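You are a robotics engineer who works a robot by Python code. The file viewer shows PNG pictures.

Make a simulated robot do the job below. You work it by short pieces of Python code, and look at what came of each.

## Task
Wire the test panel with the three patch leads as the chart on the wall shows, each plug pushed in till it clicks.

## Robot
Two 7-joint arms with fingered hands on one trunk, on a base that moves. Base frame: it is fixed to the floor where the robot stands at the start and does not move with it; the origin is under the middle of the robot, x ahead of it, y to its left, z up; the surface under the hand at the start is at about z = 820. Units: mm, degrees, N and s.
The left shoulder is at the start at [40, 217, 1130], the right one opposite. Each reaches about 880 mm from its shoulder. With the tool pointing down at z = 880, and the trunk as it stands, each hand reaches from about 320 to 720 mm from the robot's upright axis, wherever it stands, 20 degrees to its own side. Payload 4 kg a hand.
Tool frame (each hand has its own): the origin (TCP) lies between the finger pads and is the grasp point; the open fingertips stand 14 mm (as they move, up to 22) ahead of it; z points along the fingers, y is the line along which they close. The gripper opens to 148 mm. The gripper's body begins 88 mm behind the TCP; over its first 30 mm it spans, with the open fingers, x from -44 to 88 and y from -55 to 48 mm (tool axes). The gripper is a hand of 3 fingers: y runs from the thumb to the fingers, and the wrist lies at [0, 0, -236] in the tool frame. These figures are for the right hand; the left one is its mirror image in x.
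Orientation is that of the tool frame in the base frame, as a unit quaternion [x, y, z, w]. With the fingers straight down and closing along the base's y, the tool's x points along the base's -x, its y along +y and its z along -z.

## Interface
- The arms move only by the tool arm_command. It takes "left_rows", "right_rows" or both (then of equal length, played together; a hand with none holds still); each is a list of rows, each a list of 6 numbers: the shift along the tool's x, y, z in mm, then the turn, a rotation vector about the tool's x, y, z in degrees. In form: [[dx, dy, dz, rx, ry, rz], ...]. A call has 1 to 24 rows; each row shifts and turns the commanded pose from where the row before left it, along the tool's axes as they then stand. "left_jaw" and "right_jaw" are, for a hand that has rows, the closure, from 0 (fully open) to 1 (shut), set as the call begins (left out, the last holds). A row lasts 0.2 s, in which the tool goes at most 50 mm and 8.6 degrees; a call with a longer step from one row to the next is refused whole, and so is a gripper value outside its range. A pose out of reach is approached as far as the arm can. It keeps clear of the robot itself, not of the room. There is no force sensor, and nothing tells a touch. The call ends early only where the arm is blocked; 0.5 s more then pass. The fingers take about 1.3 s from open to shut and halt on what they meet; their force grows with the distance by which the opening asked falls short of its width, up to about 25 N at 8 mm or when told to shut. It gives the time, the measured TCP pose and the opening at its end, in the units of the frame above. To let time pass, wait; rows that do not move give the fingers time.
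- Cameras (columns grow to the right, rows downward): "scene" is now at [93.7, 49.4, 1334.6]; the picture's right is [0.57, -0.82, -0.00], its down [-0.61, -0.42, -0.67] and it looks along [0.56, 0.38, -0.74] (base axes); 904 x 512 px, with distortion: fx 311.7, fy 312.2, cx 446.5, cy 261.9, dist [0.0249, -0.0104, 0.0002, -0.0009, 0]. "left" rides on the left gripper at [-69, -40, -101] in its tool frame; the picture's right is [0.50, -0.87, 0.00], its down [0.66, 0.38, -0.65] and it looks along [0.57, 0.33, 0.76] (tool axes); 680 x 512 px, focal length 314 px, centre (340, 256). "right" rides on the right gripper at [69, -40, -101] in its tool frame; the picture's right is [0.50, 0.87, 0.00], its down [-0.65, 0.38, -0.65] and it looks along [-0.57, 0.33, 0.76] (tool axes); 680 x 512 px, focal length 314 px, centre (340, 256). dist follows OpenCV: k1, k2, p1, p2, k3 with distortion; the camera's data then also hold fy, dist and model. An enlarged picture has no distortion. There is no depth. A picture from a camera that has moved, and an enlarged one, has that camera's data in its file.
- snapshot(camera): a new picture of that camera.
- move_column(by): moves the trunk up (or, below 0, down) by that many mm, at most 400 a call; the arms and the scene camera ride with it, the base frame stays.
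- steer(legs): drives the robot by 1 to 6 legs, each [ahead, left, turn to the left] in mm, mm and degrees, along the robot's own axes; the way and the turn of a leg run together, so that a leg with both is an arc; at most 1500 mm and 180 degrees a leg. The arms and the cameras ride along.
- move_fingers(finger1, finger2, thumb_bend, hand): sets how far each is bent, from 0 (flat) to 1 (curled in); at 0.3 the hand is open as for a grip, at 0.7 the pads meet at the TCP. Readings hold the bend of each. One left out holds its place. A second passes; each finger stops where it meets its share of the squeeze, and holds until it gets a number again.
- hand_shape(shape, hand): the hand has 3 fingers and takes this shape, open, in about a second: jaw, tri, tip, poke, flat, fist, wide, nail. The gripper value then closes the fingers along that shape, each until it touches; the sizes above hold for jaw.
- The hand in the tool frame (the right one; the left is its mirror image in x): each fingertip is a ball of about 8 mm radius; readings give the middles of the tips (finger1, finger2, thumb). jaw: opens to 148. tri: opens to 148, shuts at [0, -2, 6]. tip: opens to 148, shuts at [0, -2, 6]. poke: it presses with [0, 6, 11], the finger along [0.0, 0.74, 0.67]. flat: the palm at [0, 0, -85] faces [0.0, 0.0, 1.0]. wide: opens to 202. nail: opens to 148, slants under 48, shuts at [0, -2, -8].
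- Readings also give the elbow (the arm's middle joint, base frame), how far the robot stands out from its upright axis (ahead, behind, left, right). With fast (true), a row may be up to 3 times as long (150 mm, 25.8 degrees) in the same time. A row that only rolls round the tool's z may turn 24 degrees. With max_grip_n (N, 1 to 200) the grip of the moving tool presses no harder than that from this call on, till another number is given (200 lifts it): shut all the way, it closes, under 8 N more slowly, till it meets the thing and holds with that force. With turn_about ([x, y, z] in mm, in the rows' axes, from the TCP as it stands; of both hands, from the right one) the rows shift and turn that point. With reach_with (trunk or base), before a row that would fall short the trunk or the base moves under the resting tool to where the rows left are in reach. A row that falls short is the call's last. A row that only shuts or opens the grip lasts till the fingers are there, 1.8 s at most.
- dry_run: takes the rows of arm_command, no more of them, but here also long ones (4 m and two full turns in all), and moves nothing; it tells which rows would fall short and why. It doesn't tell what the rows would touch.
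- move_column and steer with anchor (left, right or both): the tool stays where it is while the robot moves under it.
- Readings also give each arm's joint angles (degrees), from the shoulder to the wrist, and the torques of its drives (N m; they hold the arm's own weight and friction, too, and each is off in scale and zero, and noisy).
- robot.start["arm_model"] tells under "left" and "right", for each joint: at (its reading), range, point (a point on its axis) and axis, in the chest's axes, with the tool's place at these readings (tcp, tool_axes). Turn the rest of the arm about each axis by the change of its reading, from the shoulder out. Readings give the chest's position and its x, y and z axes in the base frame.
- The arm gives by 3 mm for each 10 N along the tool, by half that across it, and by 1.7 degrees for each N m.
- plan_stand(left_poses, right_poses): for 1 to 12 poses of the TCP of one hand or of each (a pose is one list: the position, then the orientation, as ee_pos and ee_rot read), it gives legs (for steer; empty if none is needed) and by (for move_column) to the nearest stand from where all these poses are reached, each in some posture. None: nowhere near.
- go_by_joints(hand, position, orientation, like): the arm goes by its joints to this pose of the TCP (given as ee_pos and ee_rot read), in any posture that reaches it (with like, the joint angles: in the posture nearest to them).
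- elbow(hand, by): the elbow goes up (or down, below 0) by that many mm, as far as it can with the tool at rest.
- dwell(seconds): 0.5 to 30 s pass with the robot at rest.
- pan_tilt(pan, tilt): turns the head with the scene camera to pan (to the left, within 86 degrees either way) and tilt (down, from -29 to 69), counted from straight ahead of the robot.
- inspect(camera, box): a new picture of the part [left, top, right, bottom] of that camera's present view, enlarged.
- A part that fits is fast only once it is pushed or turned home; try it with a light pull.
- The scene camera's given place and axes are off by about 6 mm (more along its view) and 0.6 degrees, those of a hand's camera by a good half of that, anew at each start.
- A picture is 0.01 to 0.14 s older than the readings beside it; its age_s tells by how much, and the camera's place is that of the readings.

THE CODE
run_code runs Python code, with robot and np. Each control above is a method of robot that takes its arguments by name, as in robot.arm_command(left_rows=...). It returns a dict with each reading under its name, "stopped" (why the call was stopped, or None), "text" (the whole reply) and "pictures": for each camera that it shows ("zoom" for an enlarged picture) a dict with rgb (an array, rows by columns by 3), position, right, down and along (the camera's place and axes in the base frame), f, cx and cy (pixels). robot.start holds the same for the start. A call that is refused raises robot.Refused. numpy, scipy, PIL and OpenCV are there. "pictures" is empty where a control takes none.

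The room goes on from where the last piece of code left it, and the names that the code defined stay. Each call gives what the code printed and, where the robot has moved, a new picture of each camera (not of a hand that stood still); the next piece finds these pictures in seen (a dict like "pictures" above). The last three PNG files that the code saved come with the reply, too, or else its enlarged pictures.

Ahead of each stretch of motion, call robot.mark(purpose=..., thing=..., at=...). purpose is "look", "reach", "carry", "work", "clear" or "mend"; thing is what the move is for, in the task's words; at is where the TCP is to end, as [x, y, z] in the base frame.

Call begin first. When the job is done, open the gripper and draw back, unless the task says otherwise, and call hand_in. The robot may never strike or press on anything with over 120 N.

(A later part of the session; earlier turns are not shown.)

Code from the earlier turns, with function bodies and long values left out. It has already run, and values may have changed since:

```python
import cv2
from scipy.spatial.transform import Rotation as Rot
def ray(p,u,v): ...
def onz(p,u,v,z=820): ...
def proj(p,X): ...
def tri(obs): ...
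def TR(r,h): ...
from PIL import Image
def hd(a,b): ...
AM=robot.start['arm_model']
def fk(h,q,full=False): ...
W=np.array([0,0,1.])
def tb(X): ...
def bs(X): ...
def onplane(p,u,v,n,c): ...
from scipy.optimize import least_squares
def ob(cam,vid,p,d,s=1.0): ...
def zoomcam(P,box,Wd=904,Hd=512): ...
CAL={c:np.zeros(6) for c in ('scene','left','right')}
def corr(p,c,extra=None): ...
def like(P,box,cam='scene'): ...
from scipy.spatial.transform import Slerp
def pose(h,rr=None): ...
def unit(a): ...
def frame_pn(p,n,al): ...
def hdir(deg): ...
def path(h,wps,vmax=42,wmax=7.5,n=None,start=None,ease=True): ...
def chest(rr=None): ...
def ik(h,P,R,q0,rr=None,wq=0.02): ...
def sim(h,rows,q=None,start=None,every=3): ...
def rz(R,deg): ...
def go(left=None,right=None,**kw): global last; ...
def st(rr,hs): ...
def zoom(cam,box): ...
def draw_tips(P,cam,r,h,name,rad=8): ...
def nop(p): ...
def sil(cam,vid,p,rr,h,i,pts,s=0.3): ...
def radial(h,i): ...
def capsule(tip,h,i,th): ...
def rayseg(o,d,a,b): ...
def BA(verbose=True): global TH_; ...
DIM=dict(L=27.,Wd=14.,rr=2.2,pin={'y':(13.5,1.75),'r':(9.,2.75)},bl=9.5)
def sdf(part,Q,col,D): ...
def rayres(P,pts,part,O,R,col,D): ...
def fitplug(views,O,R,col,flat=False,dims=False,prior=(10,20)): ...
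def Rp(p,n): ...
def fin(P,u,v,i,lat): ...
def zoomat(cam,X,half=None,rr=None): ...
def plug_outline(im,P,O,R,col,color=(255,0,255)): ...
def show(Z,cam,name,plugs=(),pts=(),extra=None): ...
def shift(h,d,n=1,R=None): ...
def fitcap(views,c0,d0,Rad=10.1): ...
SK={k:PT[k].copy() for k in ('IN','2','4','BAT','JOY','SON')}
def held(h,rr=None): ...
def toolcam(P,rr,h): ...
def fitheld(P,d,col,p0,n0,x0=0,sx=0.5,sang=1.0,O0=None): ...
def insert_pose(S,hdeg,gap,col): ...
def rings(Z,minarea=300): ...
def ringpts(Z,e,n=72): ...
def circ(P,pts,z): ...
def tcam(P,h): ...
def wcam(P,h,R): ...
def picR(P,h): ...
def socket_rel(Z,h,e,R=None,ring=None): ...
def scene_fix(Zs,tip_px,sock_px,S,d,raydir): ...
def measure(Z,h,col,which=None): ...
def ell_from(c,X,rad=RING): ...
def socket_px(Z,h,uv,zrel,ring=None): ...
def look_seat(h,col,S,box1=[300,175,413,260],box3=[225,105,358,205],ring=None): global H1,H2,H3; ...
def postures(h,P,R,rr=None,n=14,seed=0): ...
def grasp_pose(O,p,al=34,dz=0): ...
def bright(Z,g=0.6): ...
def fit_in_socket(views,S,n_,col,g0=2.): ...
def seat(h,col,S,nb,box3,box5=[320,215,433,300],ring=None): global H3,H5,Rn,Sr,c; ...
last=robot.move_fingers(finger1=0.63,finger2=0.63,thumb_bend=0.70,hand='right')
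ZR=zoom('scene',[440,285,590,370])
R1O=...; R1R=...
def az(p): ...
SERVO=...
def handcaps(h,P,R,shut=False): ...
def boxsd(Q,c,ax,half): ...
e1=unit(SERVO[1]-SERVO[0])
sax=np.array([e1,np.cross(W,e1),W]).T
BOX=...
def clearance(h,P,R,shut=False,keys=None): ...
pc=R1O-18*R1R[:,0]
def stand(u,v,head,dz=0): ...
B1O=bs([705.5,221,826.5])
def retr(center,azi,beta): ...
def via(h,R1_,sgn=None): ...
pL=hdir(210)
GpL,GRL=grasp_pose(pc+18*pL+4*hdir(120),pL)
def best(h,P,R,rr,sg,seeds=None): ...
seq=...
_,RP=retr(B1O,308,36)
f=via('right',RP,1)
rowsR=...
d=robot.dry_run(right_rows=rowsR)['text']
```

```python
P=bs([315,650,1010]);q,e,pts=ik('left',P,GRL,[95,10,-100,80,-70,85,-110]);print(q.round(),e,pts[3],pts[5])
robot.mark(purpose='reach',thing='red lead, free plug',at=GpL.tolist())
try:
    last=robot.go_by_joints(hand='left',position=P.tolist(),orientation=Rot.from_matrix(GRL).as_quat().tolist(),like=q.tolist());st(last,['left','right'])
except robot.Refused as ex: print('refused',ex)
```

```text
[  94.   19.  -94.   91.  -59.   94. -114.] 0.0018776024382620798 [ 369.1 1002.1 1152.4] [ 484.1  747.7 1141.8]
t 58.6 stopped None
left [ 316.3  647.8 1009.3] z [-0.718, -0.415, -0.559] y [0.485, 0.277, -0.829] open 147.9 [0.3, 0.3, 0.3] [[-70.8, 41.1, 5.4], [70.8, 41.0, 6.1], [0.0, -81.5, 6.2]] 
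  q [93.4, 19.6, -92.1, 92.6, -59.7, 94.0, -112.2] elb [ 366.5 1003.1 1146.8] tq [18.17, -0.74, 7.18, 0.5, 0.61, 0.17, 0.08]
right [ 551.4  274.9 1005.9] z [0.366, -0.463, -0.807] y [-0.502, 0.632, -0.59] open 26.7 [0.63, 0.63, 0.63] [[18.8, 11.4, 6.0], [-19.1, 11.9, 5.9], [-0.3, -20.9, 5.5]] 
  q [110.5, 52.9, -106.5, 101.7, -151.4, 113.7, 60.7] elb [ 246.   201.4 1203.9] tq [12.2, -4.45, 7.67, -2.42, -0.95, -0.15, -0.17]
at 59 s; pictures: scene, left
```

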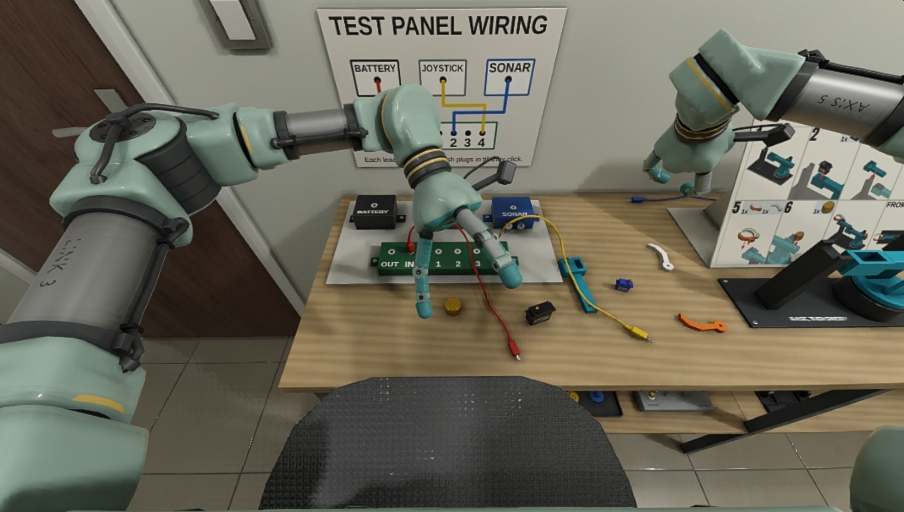

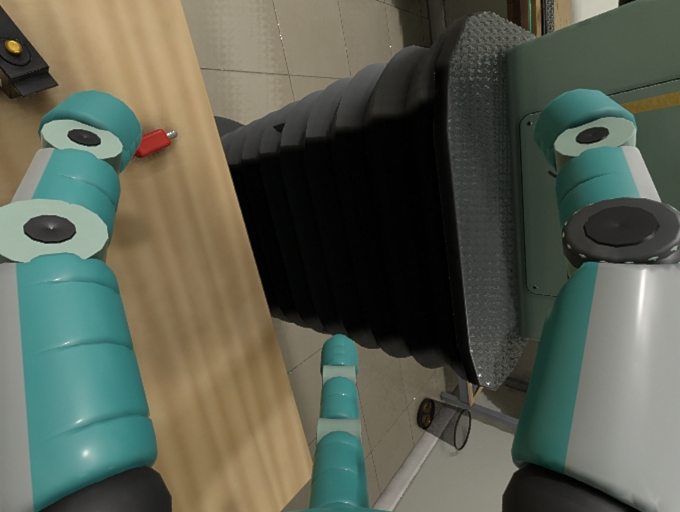

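```python
rows=path('left',[(GpL+45*W+3*hdir(120),GRL)],vmax=36)
r=go(left=rows,left_jaw=0.82);rL=last
L1=zoom('left',[202,150,315,235]);L3=zoom('left',[352,160,465,245]);L2=zoom('left',[279,245,392,330])
```

```text
t 61.1 stopped None
left [309.9 586.6 884.8] z [-0.718, -0.414, -0.56] y [0.485, 0.279, -0.829] open 29.7 [0.64, 0.64, 0.61] [[-16.2, 9.4, 3.9], [16.0, 9.3, 5.4], [-0.1, -22.8, 5.3]] 
  q [81.7, 9.6, -97.9, 84.0, -64.6, 84.8, -114.6] elb [ 380.9  936.5 1072.3] tq [18.01, -0.24, 6.85, 1.37, 0.7, 0.35, 0.03]
at 61 s; pictures: scene, left, 187_zoom.png, 188_zoom.png, 189_zoom.png
```

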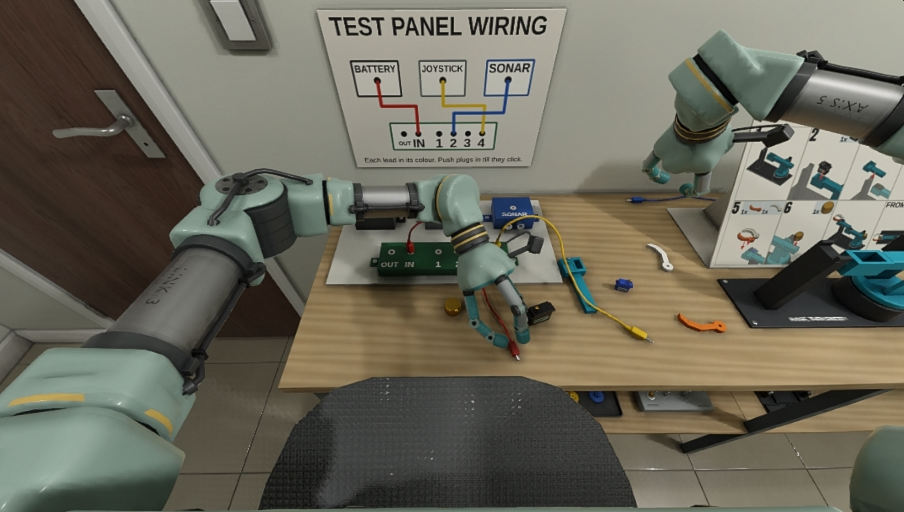

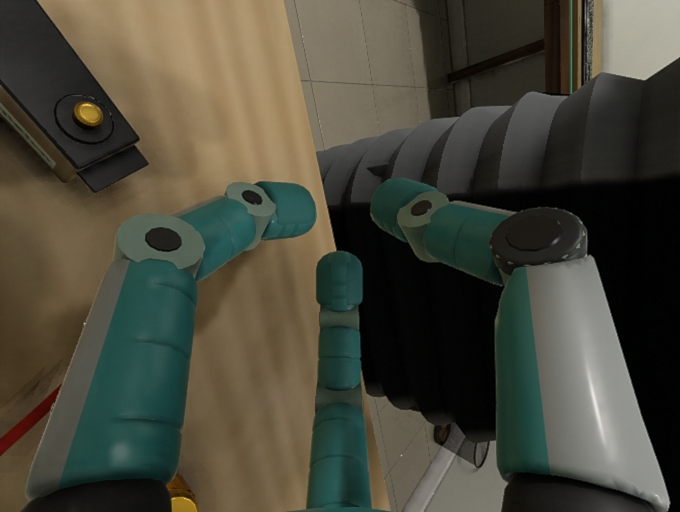

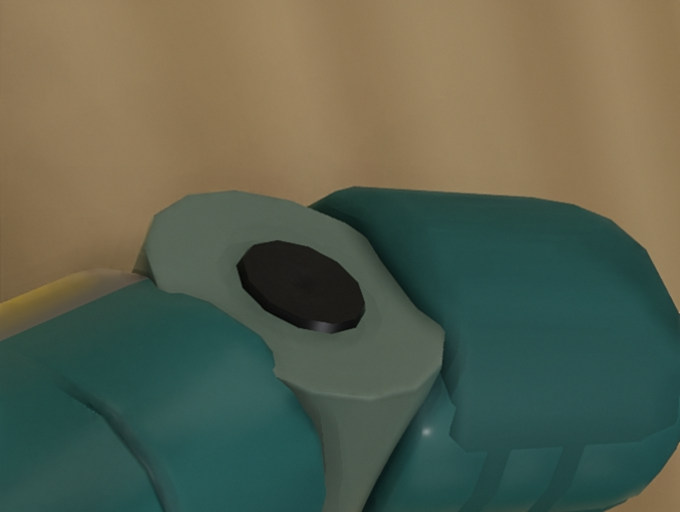

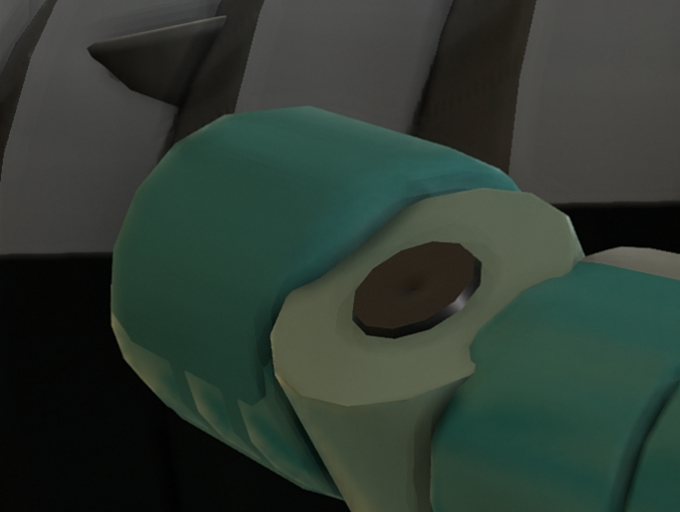

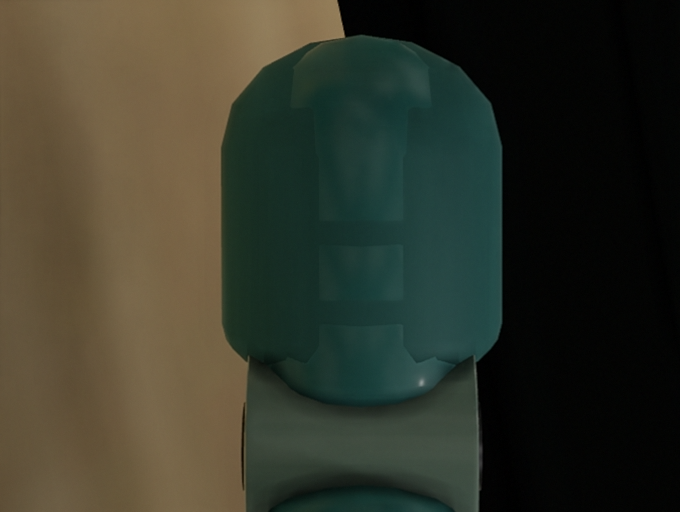

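```python
def disc(P,u,v,w=34):
    im=P['rgb'].astype(float);x0,y0=int(u-w),int(v-w*.7);sub=im[y0:int(v+w*.7),x0:int(u+w)]
    g=cv2.GaussianBlur(sub[...,1],(0,0),.7);th=(g[int(v-y0),int(u-x0)]+np.percentile(g,75))/2
    n,lab=cv2.connectedComponents((g<th).astype(np.uint8));m=lab==lab[int(v-y0),int(u-x0)];yy,xx=np.nonzero(m)
    return np.array([xx.mean()+x0+.5,yy.mean()+y0+.5]),m.sum()
Rs,Ls=robot.start['pictures']['right'],robot.start['pictures']['left']
pr_={'f1d':disc(Rs,590,135,24),'f1m':disc(Rs,621,222),'thd':disc(Rs,101,134,24)}
pl_={'f1d':disc(Ls,84,137,24),'f1m':disc(Ls,49,229),'thd':disc(Ls,592,134,24)}
print(pr_,pl_)
cR=tcam(Rs,'right');X3={}
for k,i,lat in(('f1d',0,9.6),('f1m',0,10.8),('thd',2,9.6)):
    l_=np.cross([0,0,1.],radial('right',i));s=np.sign(cR['position']@l_);X3[k]=onplane(cR,*pr_[k][0],l_,s*lat)
e2=radial('right',1);X3['f2']=onplane(cR,343.2,329,e2,90);pl_['f2']=(np.array([339.6,334.]),0)
print(X3)
old=CAL['left'].copy()
def res(x):
    CAL['left']=x;c=tcam(Ls,'left');out=[]
    for k,X in X3.items(): out+=list((proj(c,X*[-1,1,1])-pl_[k][0])/1.0)
    return np.r_[out,x[:3]/5,(x[3:]-old[3:]*.5)/.3]
s=least_squares(res,old);CAL['left']=s.x;print(old,np.round(s.x,2).tolist(),s.fun.round(1),'right',np.round(CAL['right'],2).tolist())
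Zs_=zoom('scene',[470,290,590,370]);show(Zs_,'scene','a.png',[(R1O,R1R,'r')],[SERVO[4],SERVO[5]])
Zl=zoom('left',[40,80,200,200]);show(Zl,'left','b.png',[],SERVO)
```

```text
{'f1d': (array([588.5, 136. ]), np.int64(364)), 'f1m': (array([620. , 222.4]), np.int64(1042)), 'thd': (array([102. , 134.4]), np.int64(396))} {'f1d': (array([ 84.1, 137.6]), np.int64(414)), 'f1m': (array([ 49.6, 229.5]), np.int64(1188)), 'thd': (array([591.6, 135.2]), np.int64(387))}
{'f1d': array([ 71.1,  30. , -18.7]), 'f1m': array([ 61.8,  23.2, -50.2]), 'thd': array([  9.6, -77.4, -17.9]), 'f2': array([-77.8,  45.3,  21.5])}
[-0.1 -0.8  5.2 -0.1  0.3  0.2] [0.36, 0.35, 7.62, 0.1, 0.1, 0.05] [ 0.6  0.3 -0.2  0.2  0.2 -0.4 -1.2 -0.4  0.1  0.1  1.5  0.4 -0.2 -0.2] right [-1.84, 1.58, 4.24, -0.13, 0.09, 0.19]
at 61 s; pictures: a.png, b.png
```

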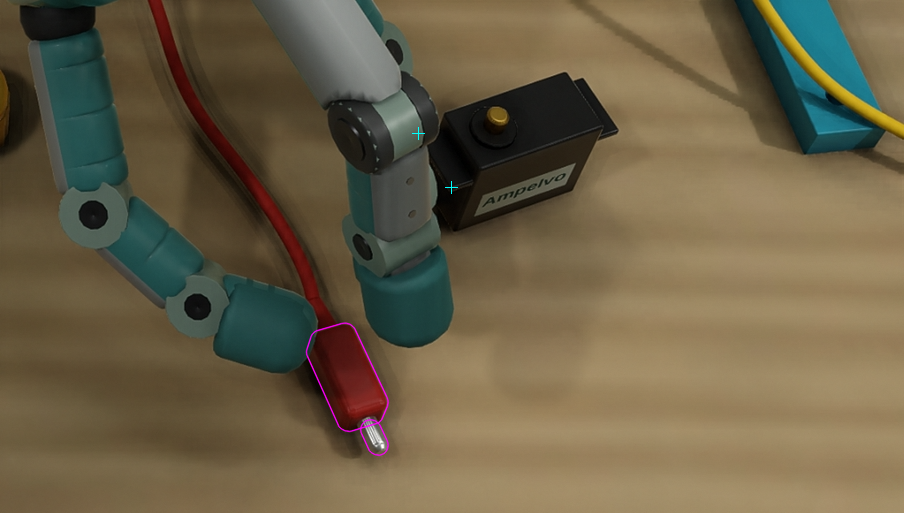

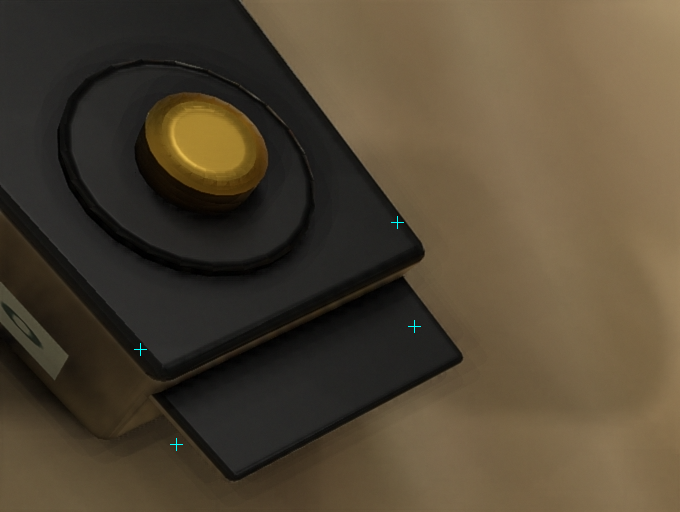

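```python
cl=corr(Zl,'left');cs=corr(ZR,'scene');Q=[]
for a,b in [((463,358),(551,208)),((235,481),(520,157)),((424,254),(577,191)),((163,380),(543,140))]:
    X,e=tri([(cl,*a),(cs,*b)]);Q.append(X);print(tb(X),e)
t,R=pose('left');print(tb(t),tb(Zl['position']-R@[-69.3,-40,-101]))
ztop=(Q[2][2]+Q[3][2])/2;cen=(Q[2]+Q[3])/2+20*e1
BOX['servo']=(np.r_[cen[:2],(820+ztop)/2],sax,np.array([20.,9.8,(ztop-820)/2]));cen=(Q[0]+Q[1])/2+27*e1;BOX['servotab']=(cen-1.3*W,sax,np.array([27.,9.8,1.3]))
def handcaps(h,P,R,shut=False):
    prof={True:[(15.5,5),(31,-11.5),(47,-41),(39,-86)],False:[(22.5,6),(37,-10.5),(50.5,-41.5),(39,-86)],'mid':[(20.5,5),(35.5,-11),(49,-41.3),(39,-86)]}[shut]
    out=[]
    for i in range(3):
        e=radial(h,i);pts=[P+R@(r_*e+[0,0,z]) for r_,z in prof]
        out+=[(pts[k],pts[k+1],(10.2,10.8,11.5)[k]) for k in range(3)]
    out.append((P+R@[0,0,-125],P+R@[0,0,-135],48));out.append((P+R@[0,0,-160],P+R@[0,0,-236],42))
    s=1 if h=='right' else -1;out.append((P+R@[s*69,-40,-105],P+R@[s*76,-44,-115],20))
    return out
for yaw in (12,14,16,18,20):
    p=hdir(196+yaw);P,R=grasp_pose(pc+18*p+3*hdir(106+yaw),p);print(yaw,clearance('left',P,R,'mid',keys=('servo','servotab')))
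```

```text
[353.1 546.2 849.4] [1.0, 1.0]
[370.3 552.6 849.9] [1.1, 1.1]
[355.2 539.4 855.4] [1.0, 1.0]
[372.9 546.1 855.1] [0.9, 0.9]
[309.9 586.6 884.8] [308.4 587.4 884.2]
12 {'servo': np.float64(8.3), 'servotab': np.float64(3.0)}
14 {'servo': np.float64(10.4), 'servotab': np.float64(5.0)}
16 {'servo': np.float64(12.6), 'servotab': np.float64(7.1)}
18 {'servo': np.float64(14.5), 'servotab': np.float64(9.0)}
20 {'servo': np.float64(16.3), 'servotab': np.float64(10.9)}
at 61 s; pictures: none, as the robot has not moved
```

```python
GpL,GRL=grasp_pose(pc+18*pL+3*hdir(120),pL);print(tb(GpL))
r=go(left=path('left',[(GpL+12*W,GRL)],n=3))
Zs_=zoom('scene',[470,290,590,370]);show(Zs_,'scene','a.png',[(R1O,R1R,'r')])
Zl=zoom('left',[230,150,390,270]);show(Zl,'left','b.png',[(R1O,R1R,'r')])
```

```text
[311.7 580.8 839.1]
t 62.2 stopped None
left [309.8 581.8 850.8] z [-0.72, -0.413, -0.557] y [0.484, 0.276, -0.83] open 25.5 [0.63, 0.63, 0.63] [[-17.4, 10.9, 5.7], [18.0, 10.7, 6.3], [0.1, -21.0, 5.8]] 
  q [78.5, 8.0, -99.4, 80.4, -66.1, 84.4, -117.5] elb [ 373.   930.7 1046.6] tq [17.64, -1.36, 6.25, 1.77, 0.62, 0.25, 0.05]
at 62 s; pictures: scene, left, a.png, b.png
```

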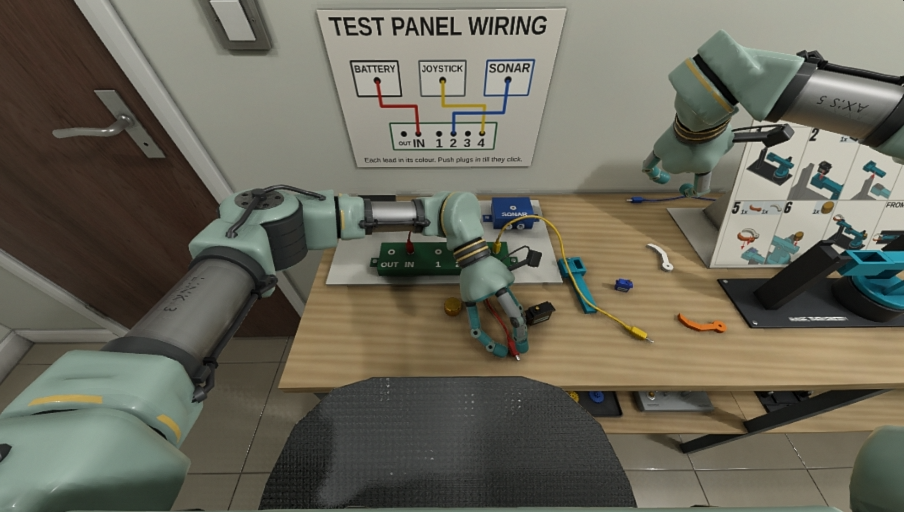

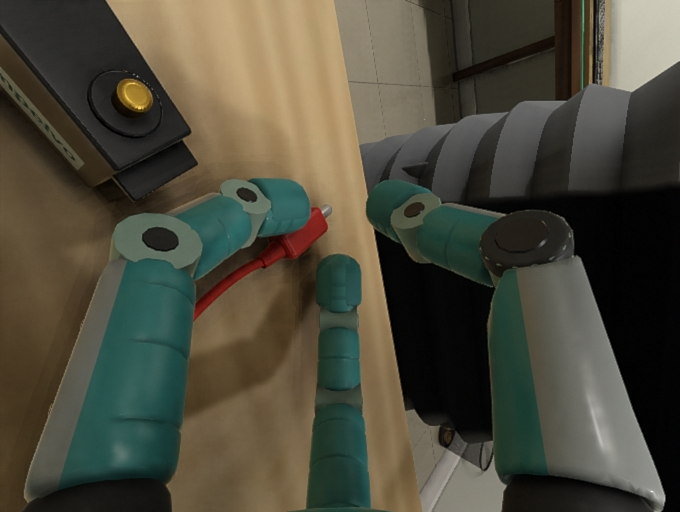

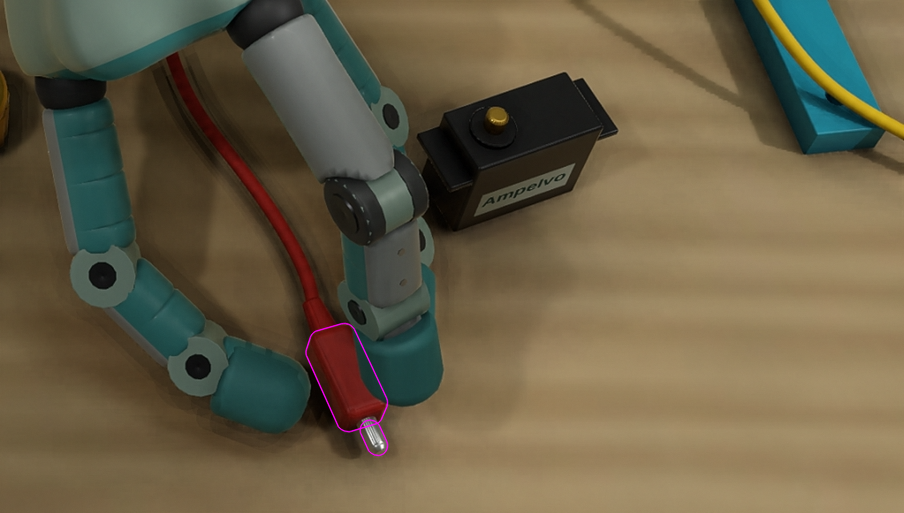

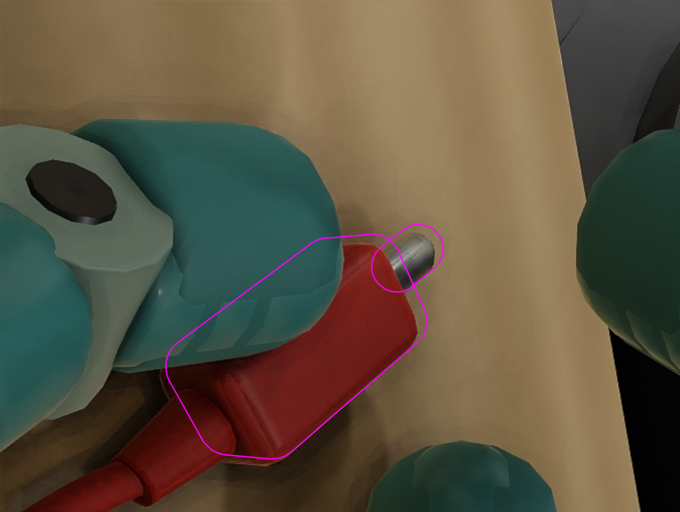

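```python
G2=GpL+1.2*hdir(16)-0.7*W
r=go(left=path('left',[(G2,GRL)],n=2)+shift('left',tb(6*hdir(120)),2,GRL))
Zs_=zoom('scene',[470,290,590,370]);show(Zs_,'scene','a.png',[(R1O,R1R,'r')])
Zl=zoom('left',[267,175,380,260]);im=Zl['rgb'].copy();plug_outline(im,tcam(Zl,'left'),np.array([0,.3,22.]),GRL.T@Rp(pL,W),'r');Image.fromarray(im).save('b.png')
```

```text
t 63.5 stopped None
left [311.1 585.1 838.8] z [-0.717, -0.415, -0.561] y [0.482, 0.286, -0.828] open 26.3 [0.63, 0.64, 0.63] [[-19.4, 8.6, 5.9], [18.5, 9.0, 4.6], [0.1, -21.0, 5.8]] 
  q [77.6, 8.4, -99.9, 80.0, -66.6, 84.0, -117.6] elb [ 371.3  935.5 1044.7] tq [16.34, -0.06, 5.09, 1.67, 0.02, 0.37, 0.06]
at 63 s; pictures: scene, left, a.png, b.png
```

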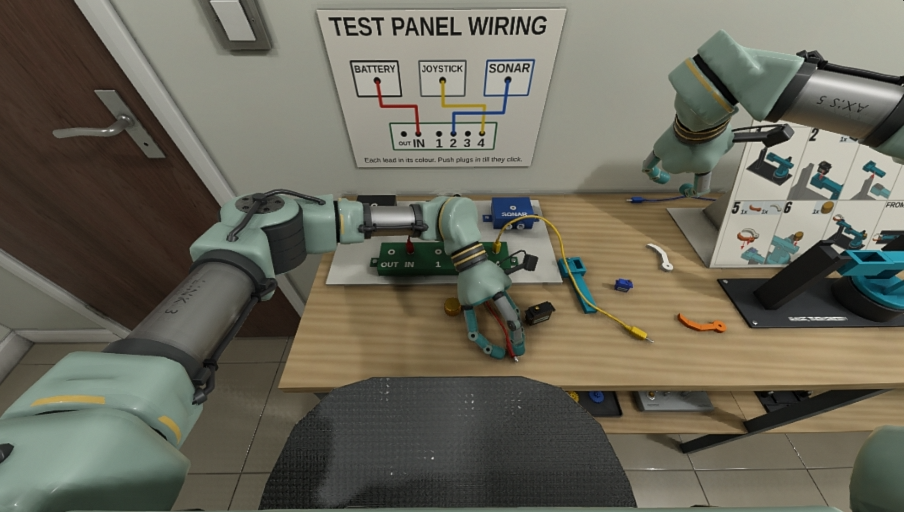

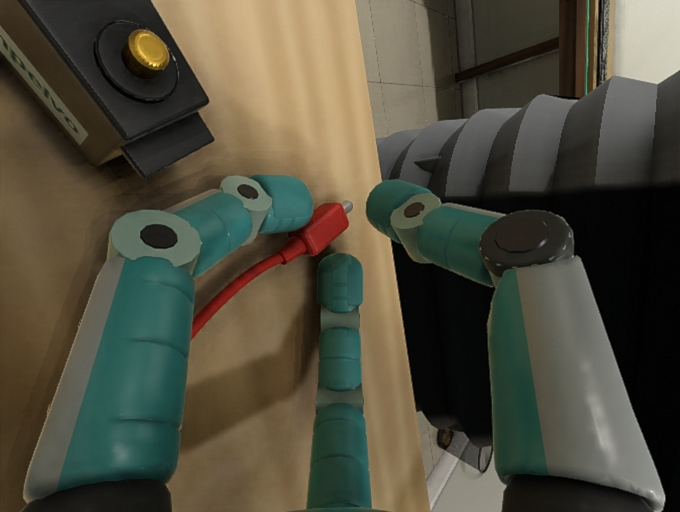

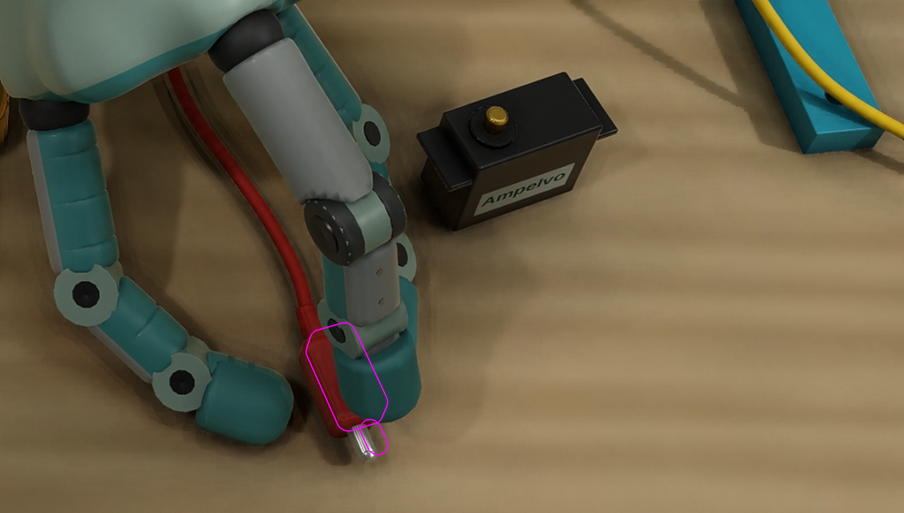

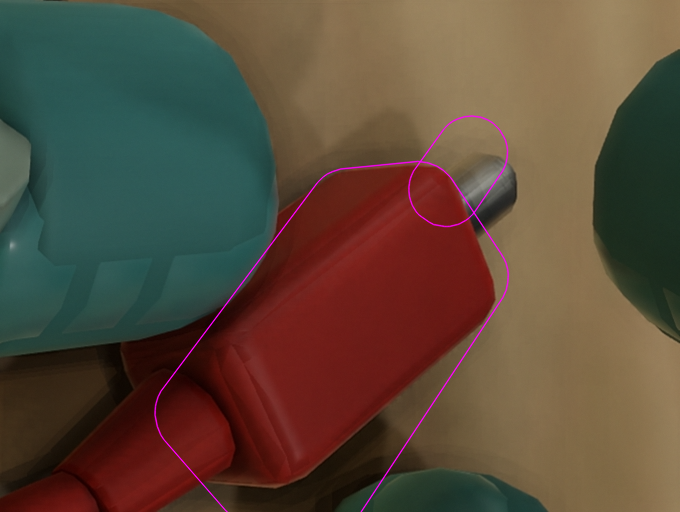

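```python
t,R=pose('left');c=wcam(Zl,'left',picR(Zl,'left'))
dd={'b':[(330,170),(420,162),(450,178),(494,295),(400,388),(300,476),(272,487),(215,482),(125,350),(285,210)],'p':[(470,168),(495,156),(514,168),(515,195),(490,224)]}
o,r_,_=fitplug([(c,dd,.15)],bs([-16,-10,-12]),Rp(hdir(196),W),'r',prior=(10,20));print('from TCP',tb(o),az(r_[:,0]),tb(r_[:,2]).round(2).tolist())
for yaw,lat in ((14,9),(10,12),(6,15),(2,18),(0,20)):
    p=hdir(196+yaw);P,R=grasp_pose(pc+18*p+lat*hdir(106),p);print(yaw,lat,tb(P),clearance('left',P,R,False,keys=('servo','servotab','knob')))
print(clearance('left',*pose('left'),False,keys=('servo','servotab','knob')))
```

```text
res [ 2.4  0.6 -0.  -0.2 -1.1 -0.3  0.7  0.9 -1.2 -0.4 -6.6 -0.8  1.1 -0.5 -0.9]
sd [0.62, 0.08, 0.58, 1.74, 0.83, 0.56]
from TCP [-17.6  -7.5 -14.8] 195.87890702194736 [0.03, -0.0, 1.0]
14 9 [310.7 586.8 839.1] {'servo': np.float64(15.7), 'servotab': np.float64(10.1), 'knob': np.float64(22.8)}
10 12 [309.9 589.7 839.1] {'servo': np.float64(14.1), 'servotab': np.float64(8.4), 'knob': np.float64(20.9)}
6 15 [309.1 592.6 839.1] {'servo': np.float64(12.8), 'servotab': np.float64(6.9), 'knob': np.float64(19.2)}
2 18 [308.3 595.5 839.1] {'servo': np.float64(11.9), 'servotab': np.float64(5.9), 'knob': np.float64(17.8)}
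0 20 [307.7 597.4 839.1] {'servo': np.float64(12.1), 'servotab': np.float64(6.1), 'knob': np.float64(17.1)}
{'servo': np.float64(14.2), 'servotab': np.float64(8.9), 'knob': np.float64(23.4)}
at 63 s; pictures: none, as the robot has not moved
```

```python
p=hdir(197);P,R=grasp_pose(pc+18*p+19*hdir(106),p)
r=go(left=path('left',[(P+0.3*W+1.0*p,R)],n=4))
Zs_=zoom('scene',[470,290,590,370]);show(Zs_,'scene','a.png',[])
Zl=zoom('left',[267,175,380,260]);im=Zl['rgb'].copy();plug_outline(im,tcam(Zl,'left'),np.array([0,.3,22.]),R.T@Rp(p,W),'r');Image.fromarray(im).save('b.png')
```

```text
t 64.7 stopped None
left [306.6 596.8 841.3] z [-0.79, -0.251, -0.559] y [0.534, 0.167, -0.829] open 25.8 [0.63, 0.63, 0.63] [[-18.2, 11.0, 5.5], [18.1, 11.1, 5.9], [0.1, -21.0, 5.8]] 
  q [79.9, 2.8, -103.5, 72.0, -68.9, 98.2, -134.7] elb [ 375.3  898.9 1058.8] tq [16.92, -0.93, 3.77, 0.79, -0.56, 0.33, 0.06]
at 65 s; pictures: scene, left, a.png, b.png
```

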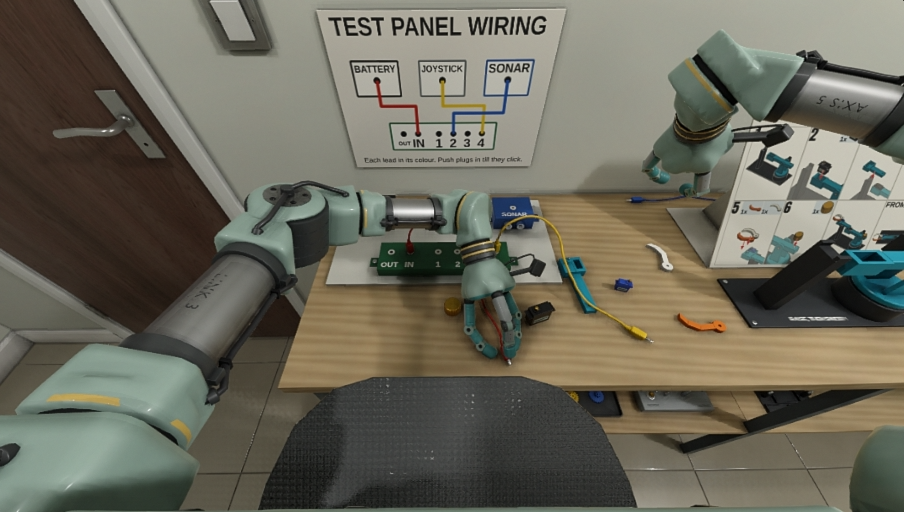

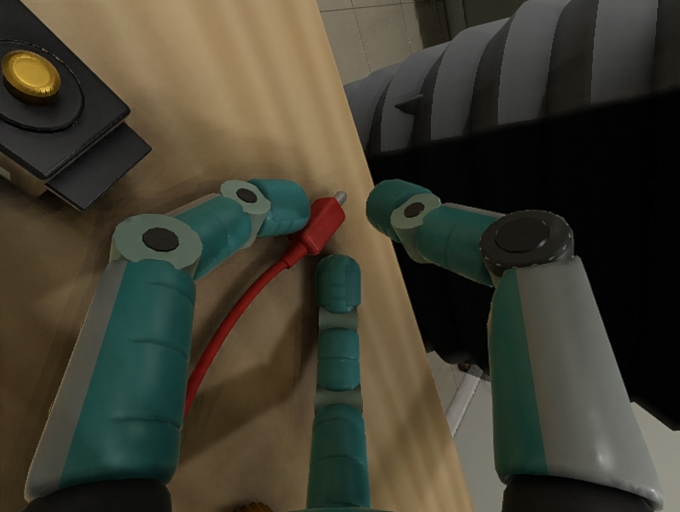

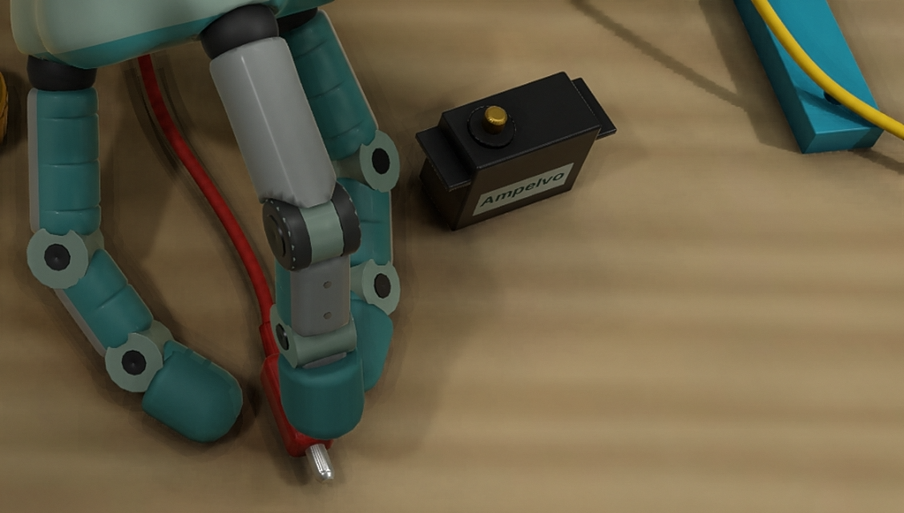

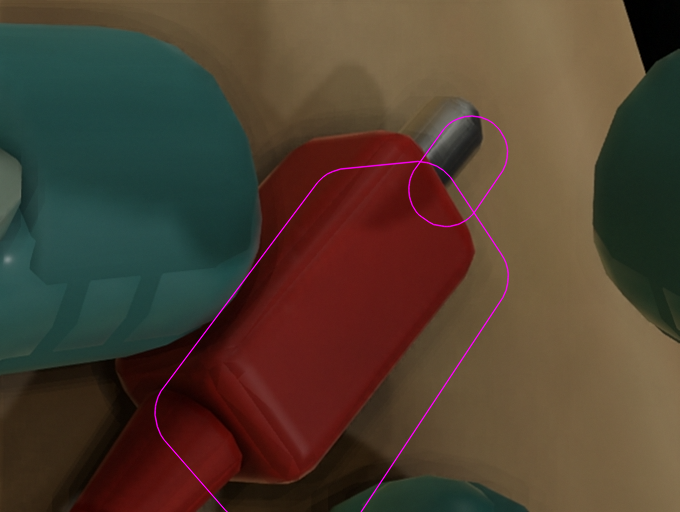

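```python
Rn=picR(Zl,'left');c=wcam(Zl,'left',Rn)
dd={'b':[(310,140),(385,130),(415,143),(474,248),(462,285),(390,375),(305,477),(280,484),(235,481),(117,365),(265,185)],'p':[(415,122),(440,100),(465,98),(480,115),(480,138),(455,175)]}
def fitflat(c,dd,o0,p0,col,zrel,sz=1.5):
    def un(x): return o0+x[:3],Rp(Rot.from_rotvec(np.radians(x[3])*W).apply(p0),W)
    def res(x):
        o,r_=un(x);out=[]
        for part,pts in dd.items(): out+=list(np.array(rayres(c,pts,part,o,r_,col,DIM))/.2)
        return np.r_[out,(o[2]-zrel)/sz,x[:2]/20]
    s=least_squares(res,np.zeros(4),jac='3-point',loss='soft_l1',f_scale=2);print('res',s.fun[:-3].round(1));return un(s.x)
o,r_=fitflat(c,dd,bs([-17,-7,-14]),hdir(195),'r',-14);print('from TCP',tb(o),az(r_[:,0]),'in tool',Rn.T@o)
need=o-Rn@np.array([0,.3,22.]);print('need',tb(need))
```

```text
res [ 0.1  0.2 -0.9 -0.9  0.5  0.1 -0.2 -0.1 -0.1  0.1 -0.8 -1.5 -0.7  1.4  0.8 -0.9 -1.3]
from TCP [-18.2  -7.2 -15.3] 193.1890769052937 in tool [-1.4  1.8 24.7]
need [-0.9 -1.7 -2.8]
at 65 s; pictures: none, as the robot has not moved
```

```python
r=go(left=shift('left',[-1.0,-0.6,-2.7],1,Rn))
r=go(left=[[0]*6],left_jaw=1.0)
P0,R0_=pose('left')
robot.mark(purpose='carry',thing='red plug to BATTERY socket',at=(SK['BAT']+30*W).tolist())
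r=go(left=path('left',[(P0+bs([2,8,45]),R0_)],n=3))
H1=zoom('left',[267,175,380,260]);Image.fromarray(bright(H1,.8)).save('a.png')
H2=zoomat('scene',pose('left')[0],45);Image.fromarray(H2['rgb']).save('b.png')
```

```text
t 65.3 stopped None
left [308.4 594.1 839.3] z [-0.791, -0.248, -0.559] y [0.534, 0.166, -0.829] open 26.4 [0.63, 0.63, 0.63] [[-17.9, 9.7, 4.7], [18.0, 9.4, 6.4], [0.1, -21.0, 5.8]] 
  q [79.8, 2.6, -103.6, 71.9, -69.0, 98.2, -134.7] elb [ 375.8  895.7 1056. ] tq [13.75, -1.3, 2.7, 2.05, -0.93, -0.2, 0.08]
t 67.1 stopped None
left [305.3 597.  836. ] z [-0.79, -0.247, -0.561] y [0.537, 0.162, -0.828] open 6.5 [0.69, 0.68, 0.71] [[-11.2, 4.8, 5.6], [11.6, 3.9, 6.2], [0.2, -4.5, 3.6]] 
  q [79.4, 2.6, -103.8, 71.9, -69.2, 97.9, -134.6] elb [ 373.8  898.6 1053.8] tq [17.79, -0.83, 5.71, 0.96, 0.32, 0.24, 0.0]
t 68.3 stopped None
left [308.  602.7 878.6] z [-0.79, -0.247, -0.562] y [0.537, 0.165, -0.827] open 6.1 [0.69, 0.68, 0.71] [[-11.2, 4.8, 5.6], [11.6, 3.9, 6.2], [-0.1, -3.8, 4.7]] 
  q [84.1, 4.6, -102.8, 76.1, -66.4, 98.6, -132.3] elb [ 380.8  911.2 1085.8] tq [18.78, -0.29, 6.55, 1.31, 0.85, 0.46, 0.07]
at 68 s; pictures: scene, left, a.png, b.png
```

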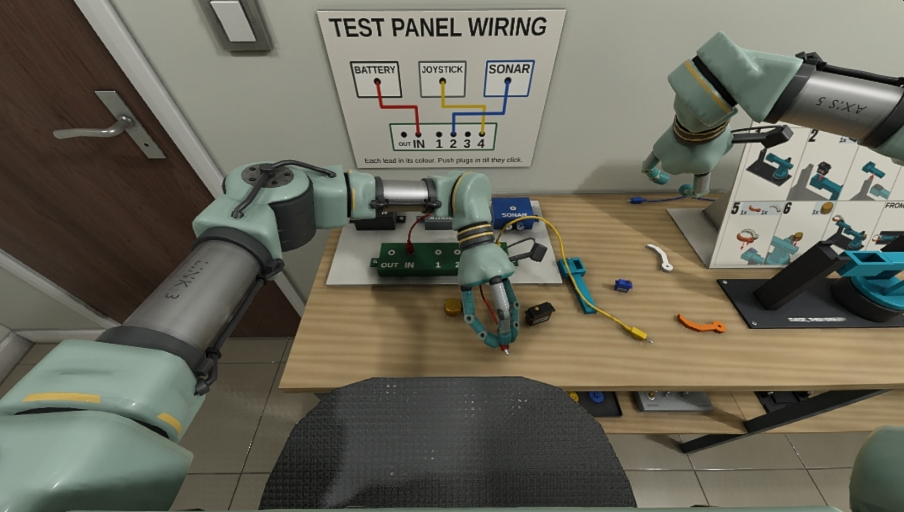

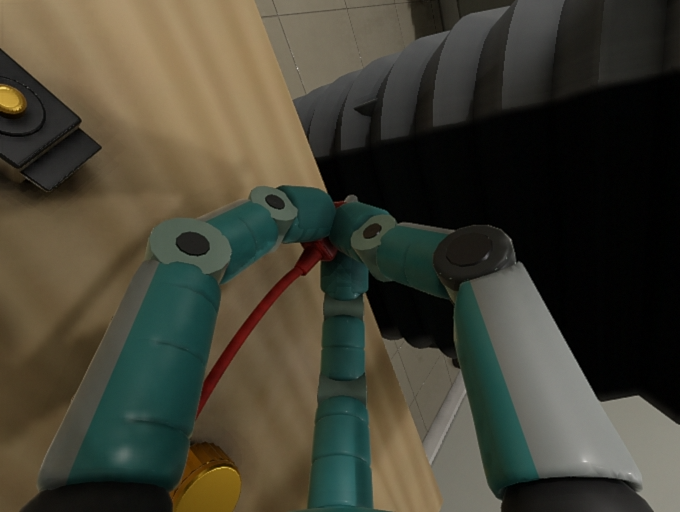

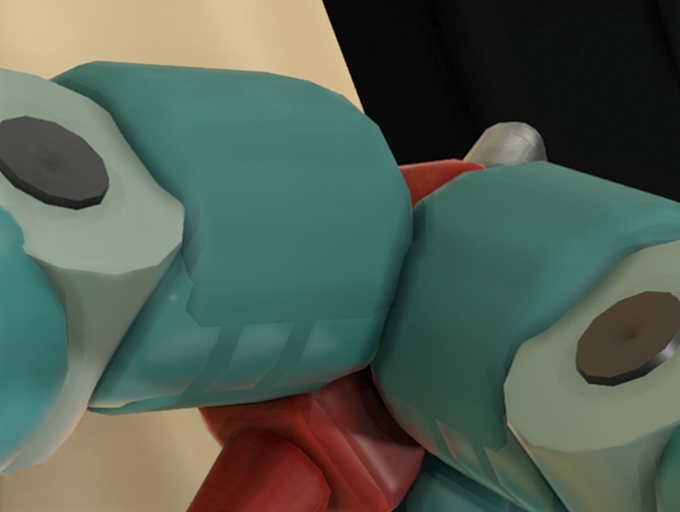

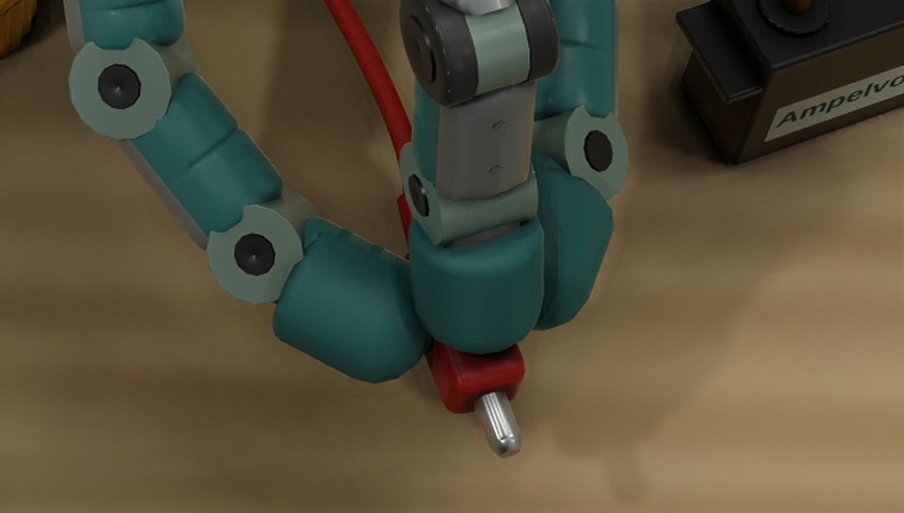

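```python
H5=zoom('left',[247,215,360,300]);Image.fromarray(bright(H5,.7)).save('a.png')
dR={'b':[(402,168),(430,163),(460,160),(480,164),(200,410),(215,440),(422,455),(418,478),(395,505)],'p':[(466,158),(480,135),(500,123),(522,123),(540,135),(546,155)]}
a_=np.radians(33);p0=np.array([0,-np.sin(a_),np.cos(a_)]);n0=np.array([0,-np.cos(a_),-np.sin(a_)])
inO,inR=fitheld(tcam(H1,'left'),dR,'r',p0,n0,sang=3,sx=.6,x0=0.4)
t,R=pose('left')
o,r_,_=fitplug([(corr(H2,'scene'),{'b':[(430,365),(445,405),(455,413),(519,350),(525,372),(514,396)],'p':[(480,415),(493,448),(505,457),(519,447),(515,415)]},.3)],t+R@inO,R@inR,'r',prior=(3,5))
print('scene fit in hand',R.T@(o-t),(R.T@r_[:,0]).round(3).tolist())
im=bright(H1,.8);plug_outline(im,tcam(H1,'left'),inO,inR,'r');Image.fromarray(im).save('b.png')
```

```text
res [-1.2 -0.3 -0.4  0.2 -1.1  0.3 -3.4  1.1 -0.2 -0.4  1.  -0.   0.1  0.6 -0.1] 
 O [2.28, -1.77, 23.29] p [0.047, -0.546, 0.836] n [-0.007, -0.838, -0.546] tip [2.73, -6.9, 31.15]
res [-0.6 -0.   0.3 -0.6  0.1 -0.5 -0.8 -0.4  0.9 -0.7 -0. ]
sd [1.24, 0.41, 2.69, 3.03, 2.65, 1.38]
scene fit in hand [ 0.9 -1.4 22.4] [0.048, -0.516, 0.855]
at 68 s; pictures: a.png, b.png
```

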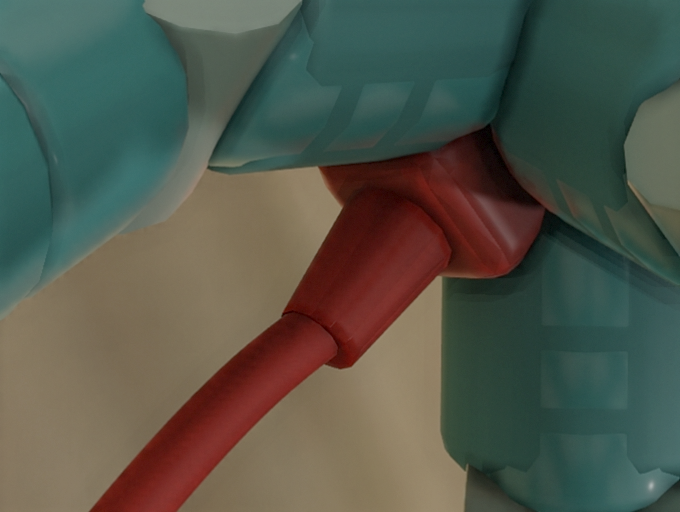

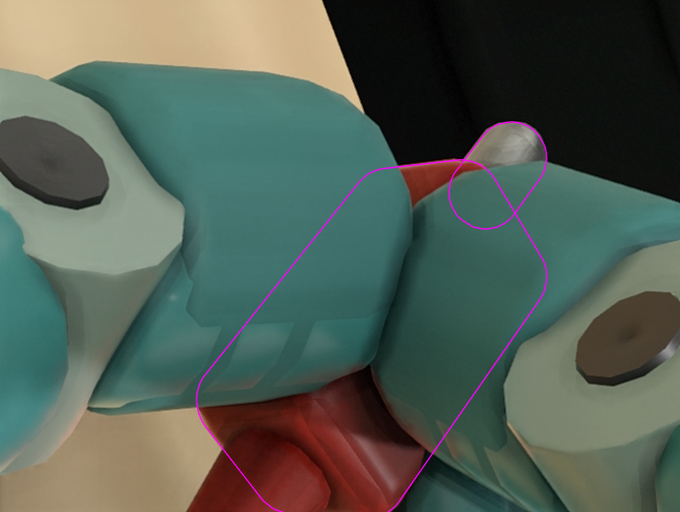

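```python
def fitheld2(views,col,p0,n0,x0=0,sx=0.6,sang=2.0,O0=None):
    R0=Rp(p0,n0);O0=np.array([0,0.5,22.]) if O0 is None else O0
    def un(x): return O0+x[:3],R0@Rot.from_rotvec(np.radians(x[3:])).as_matrix()
    def res(x):
        o,r_=un(x);out=[]
        for P,d in views:
            for part,pts in d.items(): out+=list(np.array(rayres(P,pts,part,o,r_,col,DIM))/.15)
        return np.r_[out,((o-17*r_[:,0])[0]-x0)/sx,x[3:]/sang,x[:3]/10]
    s=least_squares(res,np.zeros(6),loss='soft_l1',f_scale=2,jac='3-point');o,r_=un(s.x)
    print('res',s.fun[:-7].round(1),'\n O',o.round(2).tolist(),'p',r_[:,0].round(3).tolist(),'n',r_[:,2].round(3).tolist(),'pinch x %.2f'%(o-17*r_[:,0])[0]);return o,r_
dR['b']=[(402,168),(430,163),(460,160),(200,410),(215,440),(422,455),(418,478),(395,505)]
d5={'b':[(320,170),(333,197),(545,210),(535,240),(512,272),(490,278),(450,277)]}
for sx in (5,.6): inO,inR=fitheld2([(tcam(H1,'left'),dR),(tcam(H5,'left'),d5)],'r',unit([.048,-.53,.846]),n0,x0=.6,sx=sx)
P0,R0_=pose('left')
for hd_ in (215,235,250):
    Ip,IR=insert_pose(SK['BAT'],hd_,18,'r');sl=Slerp([0,1],Rot.from_matrix([R0_,IR]))
    wps=[(bs([335,700,955]),sl(.12).as_matrix()),(bs([410,850,1000]),sl(.38).as_matrix()),(bs([540,905,1000]),sl(.72).as_matrix()),(bs([615,860,965]),sl(.95).as_matrix()),(Ip,IR)]
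    rows=path('left',wps,vmax=42,wmax=8);print(hd_,len(rows));sim('left',rows,every=4);print(robot.dry_run(left_rows=rows)['text'] if len(rows)<=24 else '')
```

```text
res [-0.6  0.3  0.3 -0.8  0.3 -3.4  1.1 -0.3 -0.5  0.8 -0.3 -0.1  0.5  0.1 -0.6  0.4 -3.5  0.6  1.3 -0.   0.4] 
 O [2.71, -1.52, 24.07] p [0.032, -0.558, 0.829] n [-0.016, -0.83, -0.557] pinch x 2.16
res [-1.1 -0.2 -0.2 -1.1  0.2 -3.5  1.  -0.4 -0.5  0.9 -0.1  0.1  0.6  0.  -0.9  0.4 -3.6  0.4  1.3 -0.   0.4] 
 O [2.33, -1.73, 23.36] p [0.044, -0.547, 0.836] n [-0.003, -0.837, -0.548] pinch x 1.57
215 16
0 [310.9 617.8 893.8] q [  86.    7. -103.   79.  -67.   99. -132.] e 0.0 elb [ 381.  923. 1099.] wr [ 493.  675. 1032.]
4 [355.3 754.6 976.7] q [ 104.   26. -105.   94.  -74.  104. -130.] e 0.0 elb [ 350. 1038. 1204.] wr [ 490.  800. 1164.]
8 [ 445.   876.7 1000. ] q [ 116.   35. -113.   94.  -90.  105. -135.] e 0.0 elb [ 304. 1093. 1258.] wr [ 494.  891. 1230.]
12 [582.  885.5 989.6] q [ 115.   27. -116.   87. -113.   91. -118.] e 0.0 elb [ 329. 1046. 1261.] wr [ 518.  846. 1213.]
15 [628.8 848.1 920.5] q [ 106.   18. -120.   86. -131.   85.  -97.] e 0.0 elb [ 362.  992. 1216.] wr [ 518.  782. 1117.]
every row is in reach
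left fingertips at the last pose, as now bent (base frame): [[523.0, 920.0, 921.0], [509.0, 936.0, 920.0], [511.0, 923.0, 917.0]]
235 17
0 [310.8 617.3 893.3] q [  86.    7. -103.   79.  -67.   99. -131.] e 0.0 elb [ 381.  922. 1098.] wr [ 493.  675. 1031.]
4 [352.7 748.1 974.3] q [ 103.   25. -105.   94.  -72.  103. -126.] e 0.0 elb [ 352. 1034. 1200.] wr [ 492.  796. 1159.]
8 [ 433.6  869.4 1000. ] q [ 116.   34. -114.   93.  -88.  107. -127.] e 0.0 elb [ 308. 1085. 1259.] wr [ 499.  883. 1226.]
12 [558.7 899.2 997.7] q [ 117.   25. -120.   82. -106.   99. -113.] e 0.0 elb [ 328. 1035. 1274.] wr [ 531.  850. 1226.]
16 [631.9 845.6 920.5] q [ 106.    9. -125.   72. -123.   92.  -89.] e 0.0 elb [ 371.  935. 1217.] wr [ 550.  745. 1117.]
every row is in reach
left fingertips at the last pose, as now bent (base frame): [[528.0, 922.0, 921.0], [508.0, 932.0, 920.0], [515.0, 921.0, 917.0]]
250 17
0 [310.9 617.7 893.7] q [  86.    7. -103.   79.  -67.   99. -131.] e 0.0 elb [ 381.  923. 1099.] wr [ 493.  676. 1032.]
4 [354.9 753.4 976.1] q [ 104.   26. -105.   93.  -72.  104. -123.] e 0.0 elb [ 350. 1038. 1203.] wr [ 493.  801. 1161.]
8 [ 439.2  873.1 1000. ] q [ 117.   33. -116.   90.  -88.  108. -122.] e 0.0 elb [ 311. 1078. 1263.] wr [ 506.  883. 1226.]
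12 [560.2 898.4 997.2] q [ 117.   21. -123.   76. -104.  103. -107.] e 0.0 elb [ 336. 1011. 1275.] wr [ 549.  837. 1225.]
16 [634.7 844.6 920.5] q [ 105.    2. -128.   58. -117.   99.  -87.] e 0.0 elb [ 375.  893. 1205.] wr [ 582.  726. 1117.]
every row is in reach
left fingertips at the last pose, as now bent (base frame): [[530.0, 924.0, 921.0], [509.0, 929.0, 920.0], [518.0, 920.0, 917.0]]
at 68 s; pictures: scene
```

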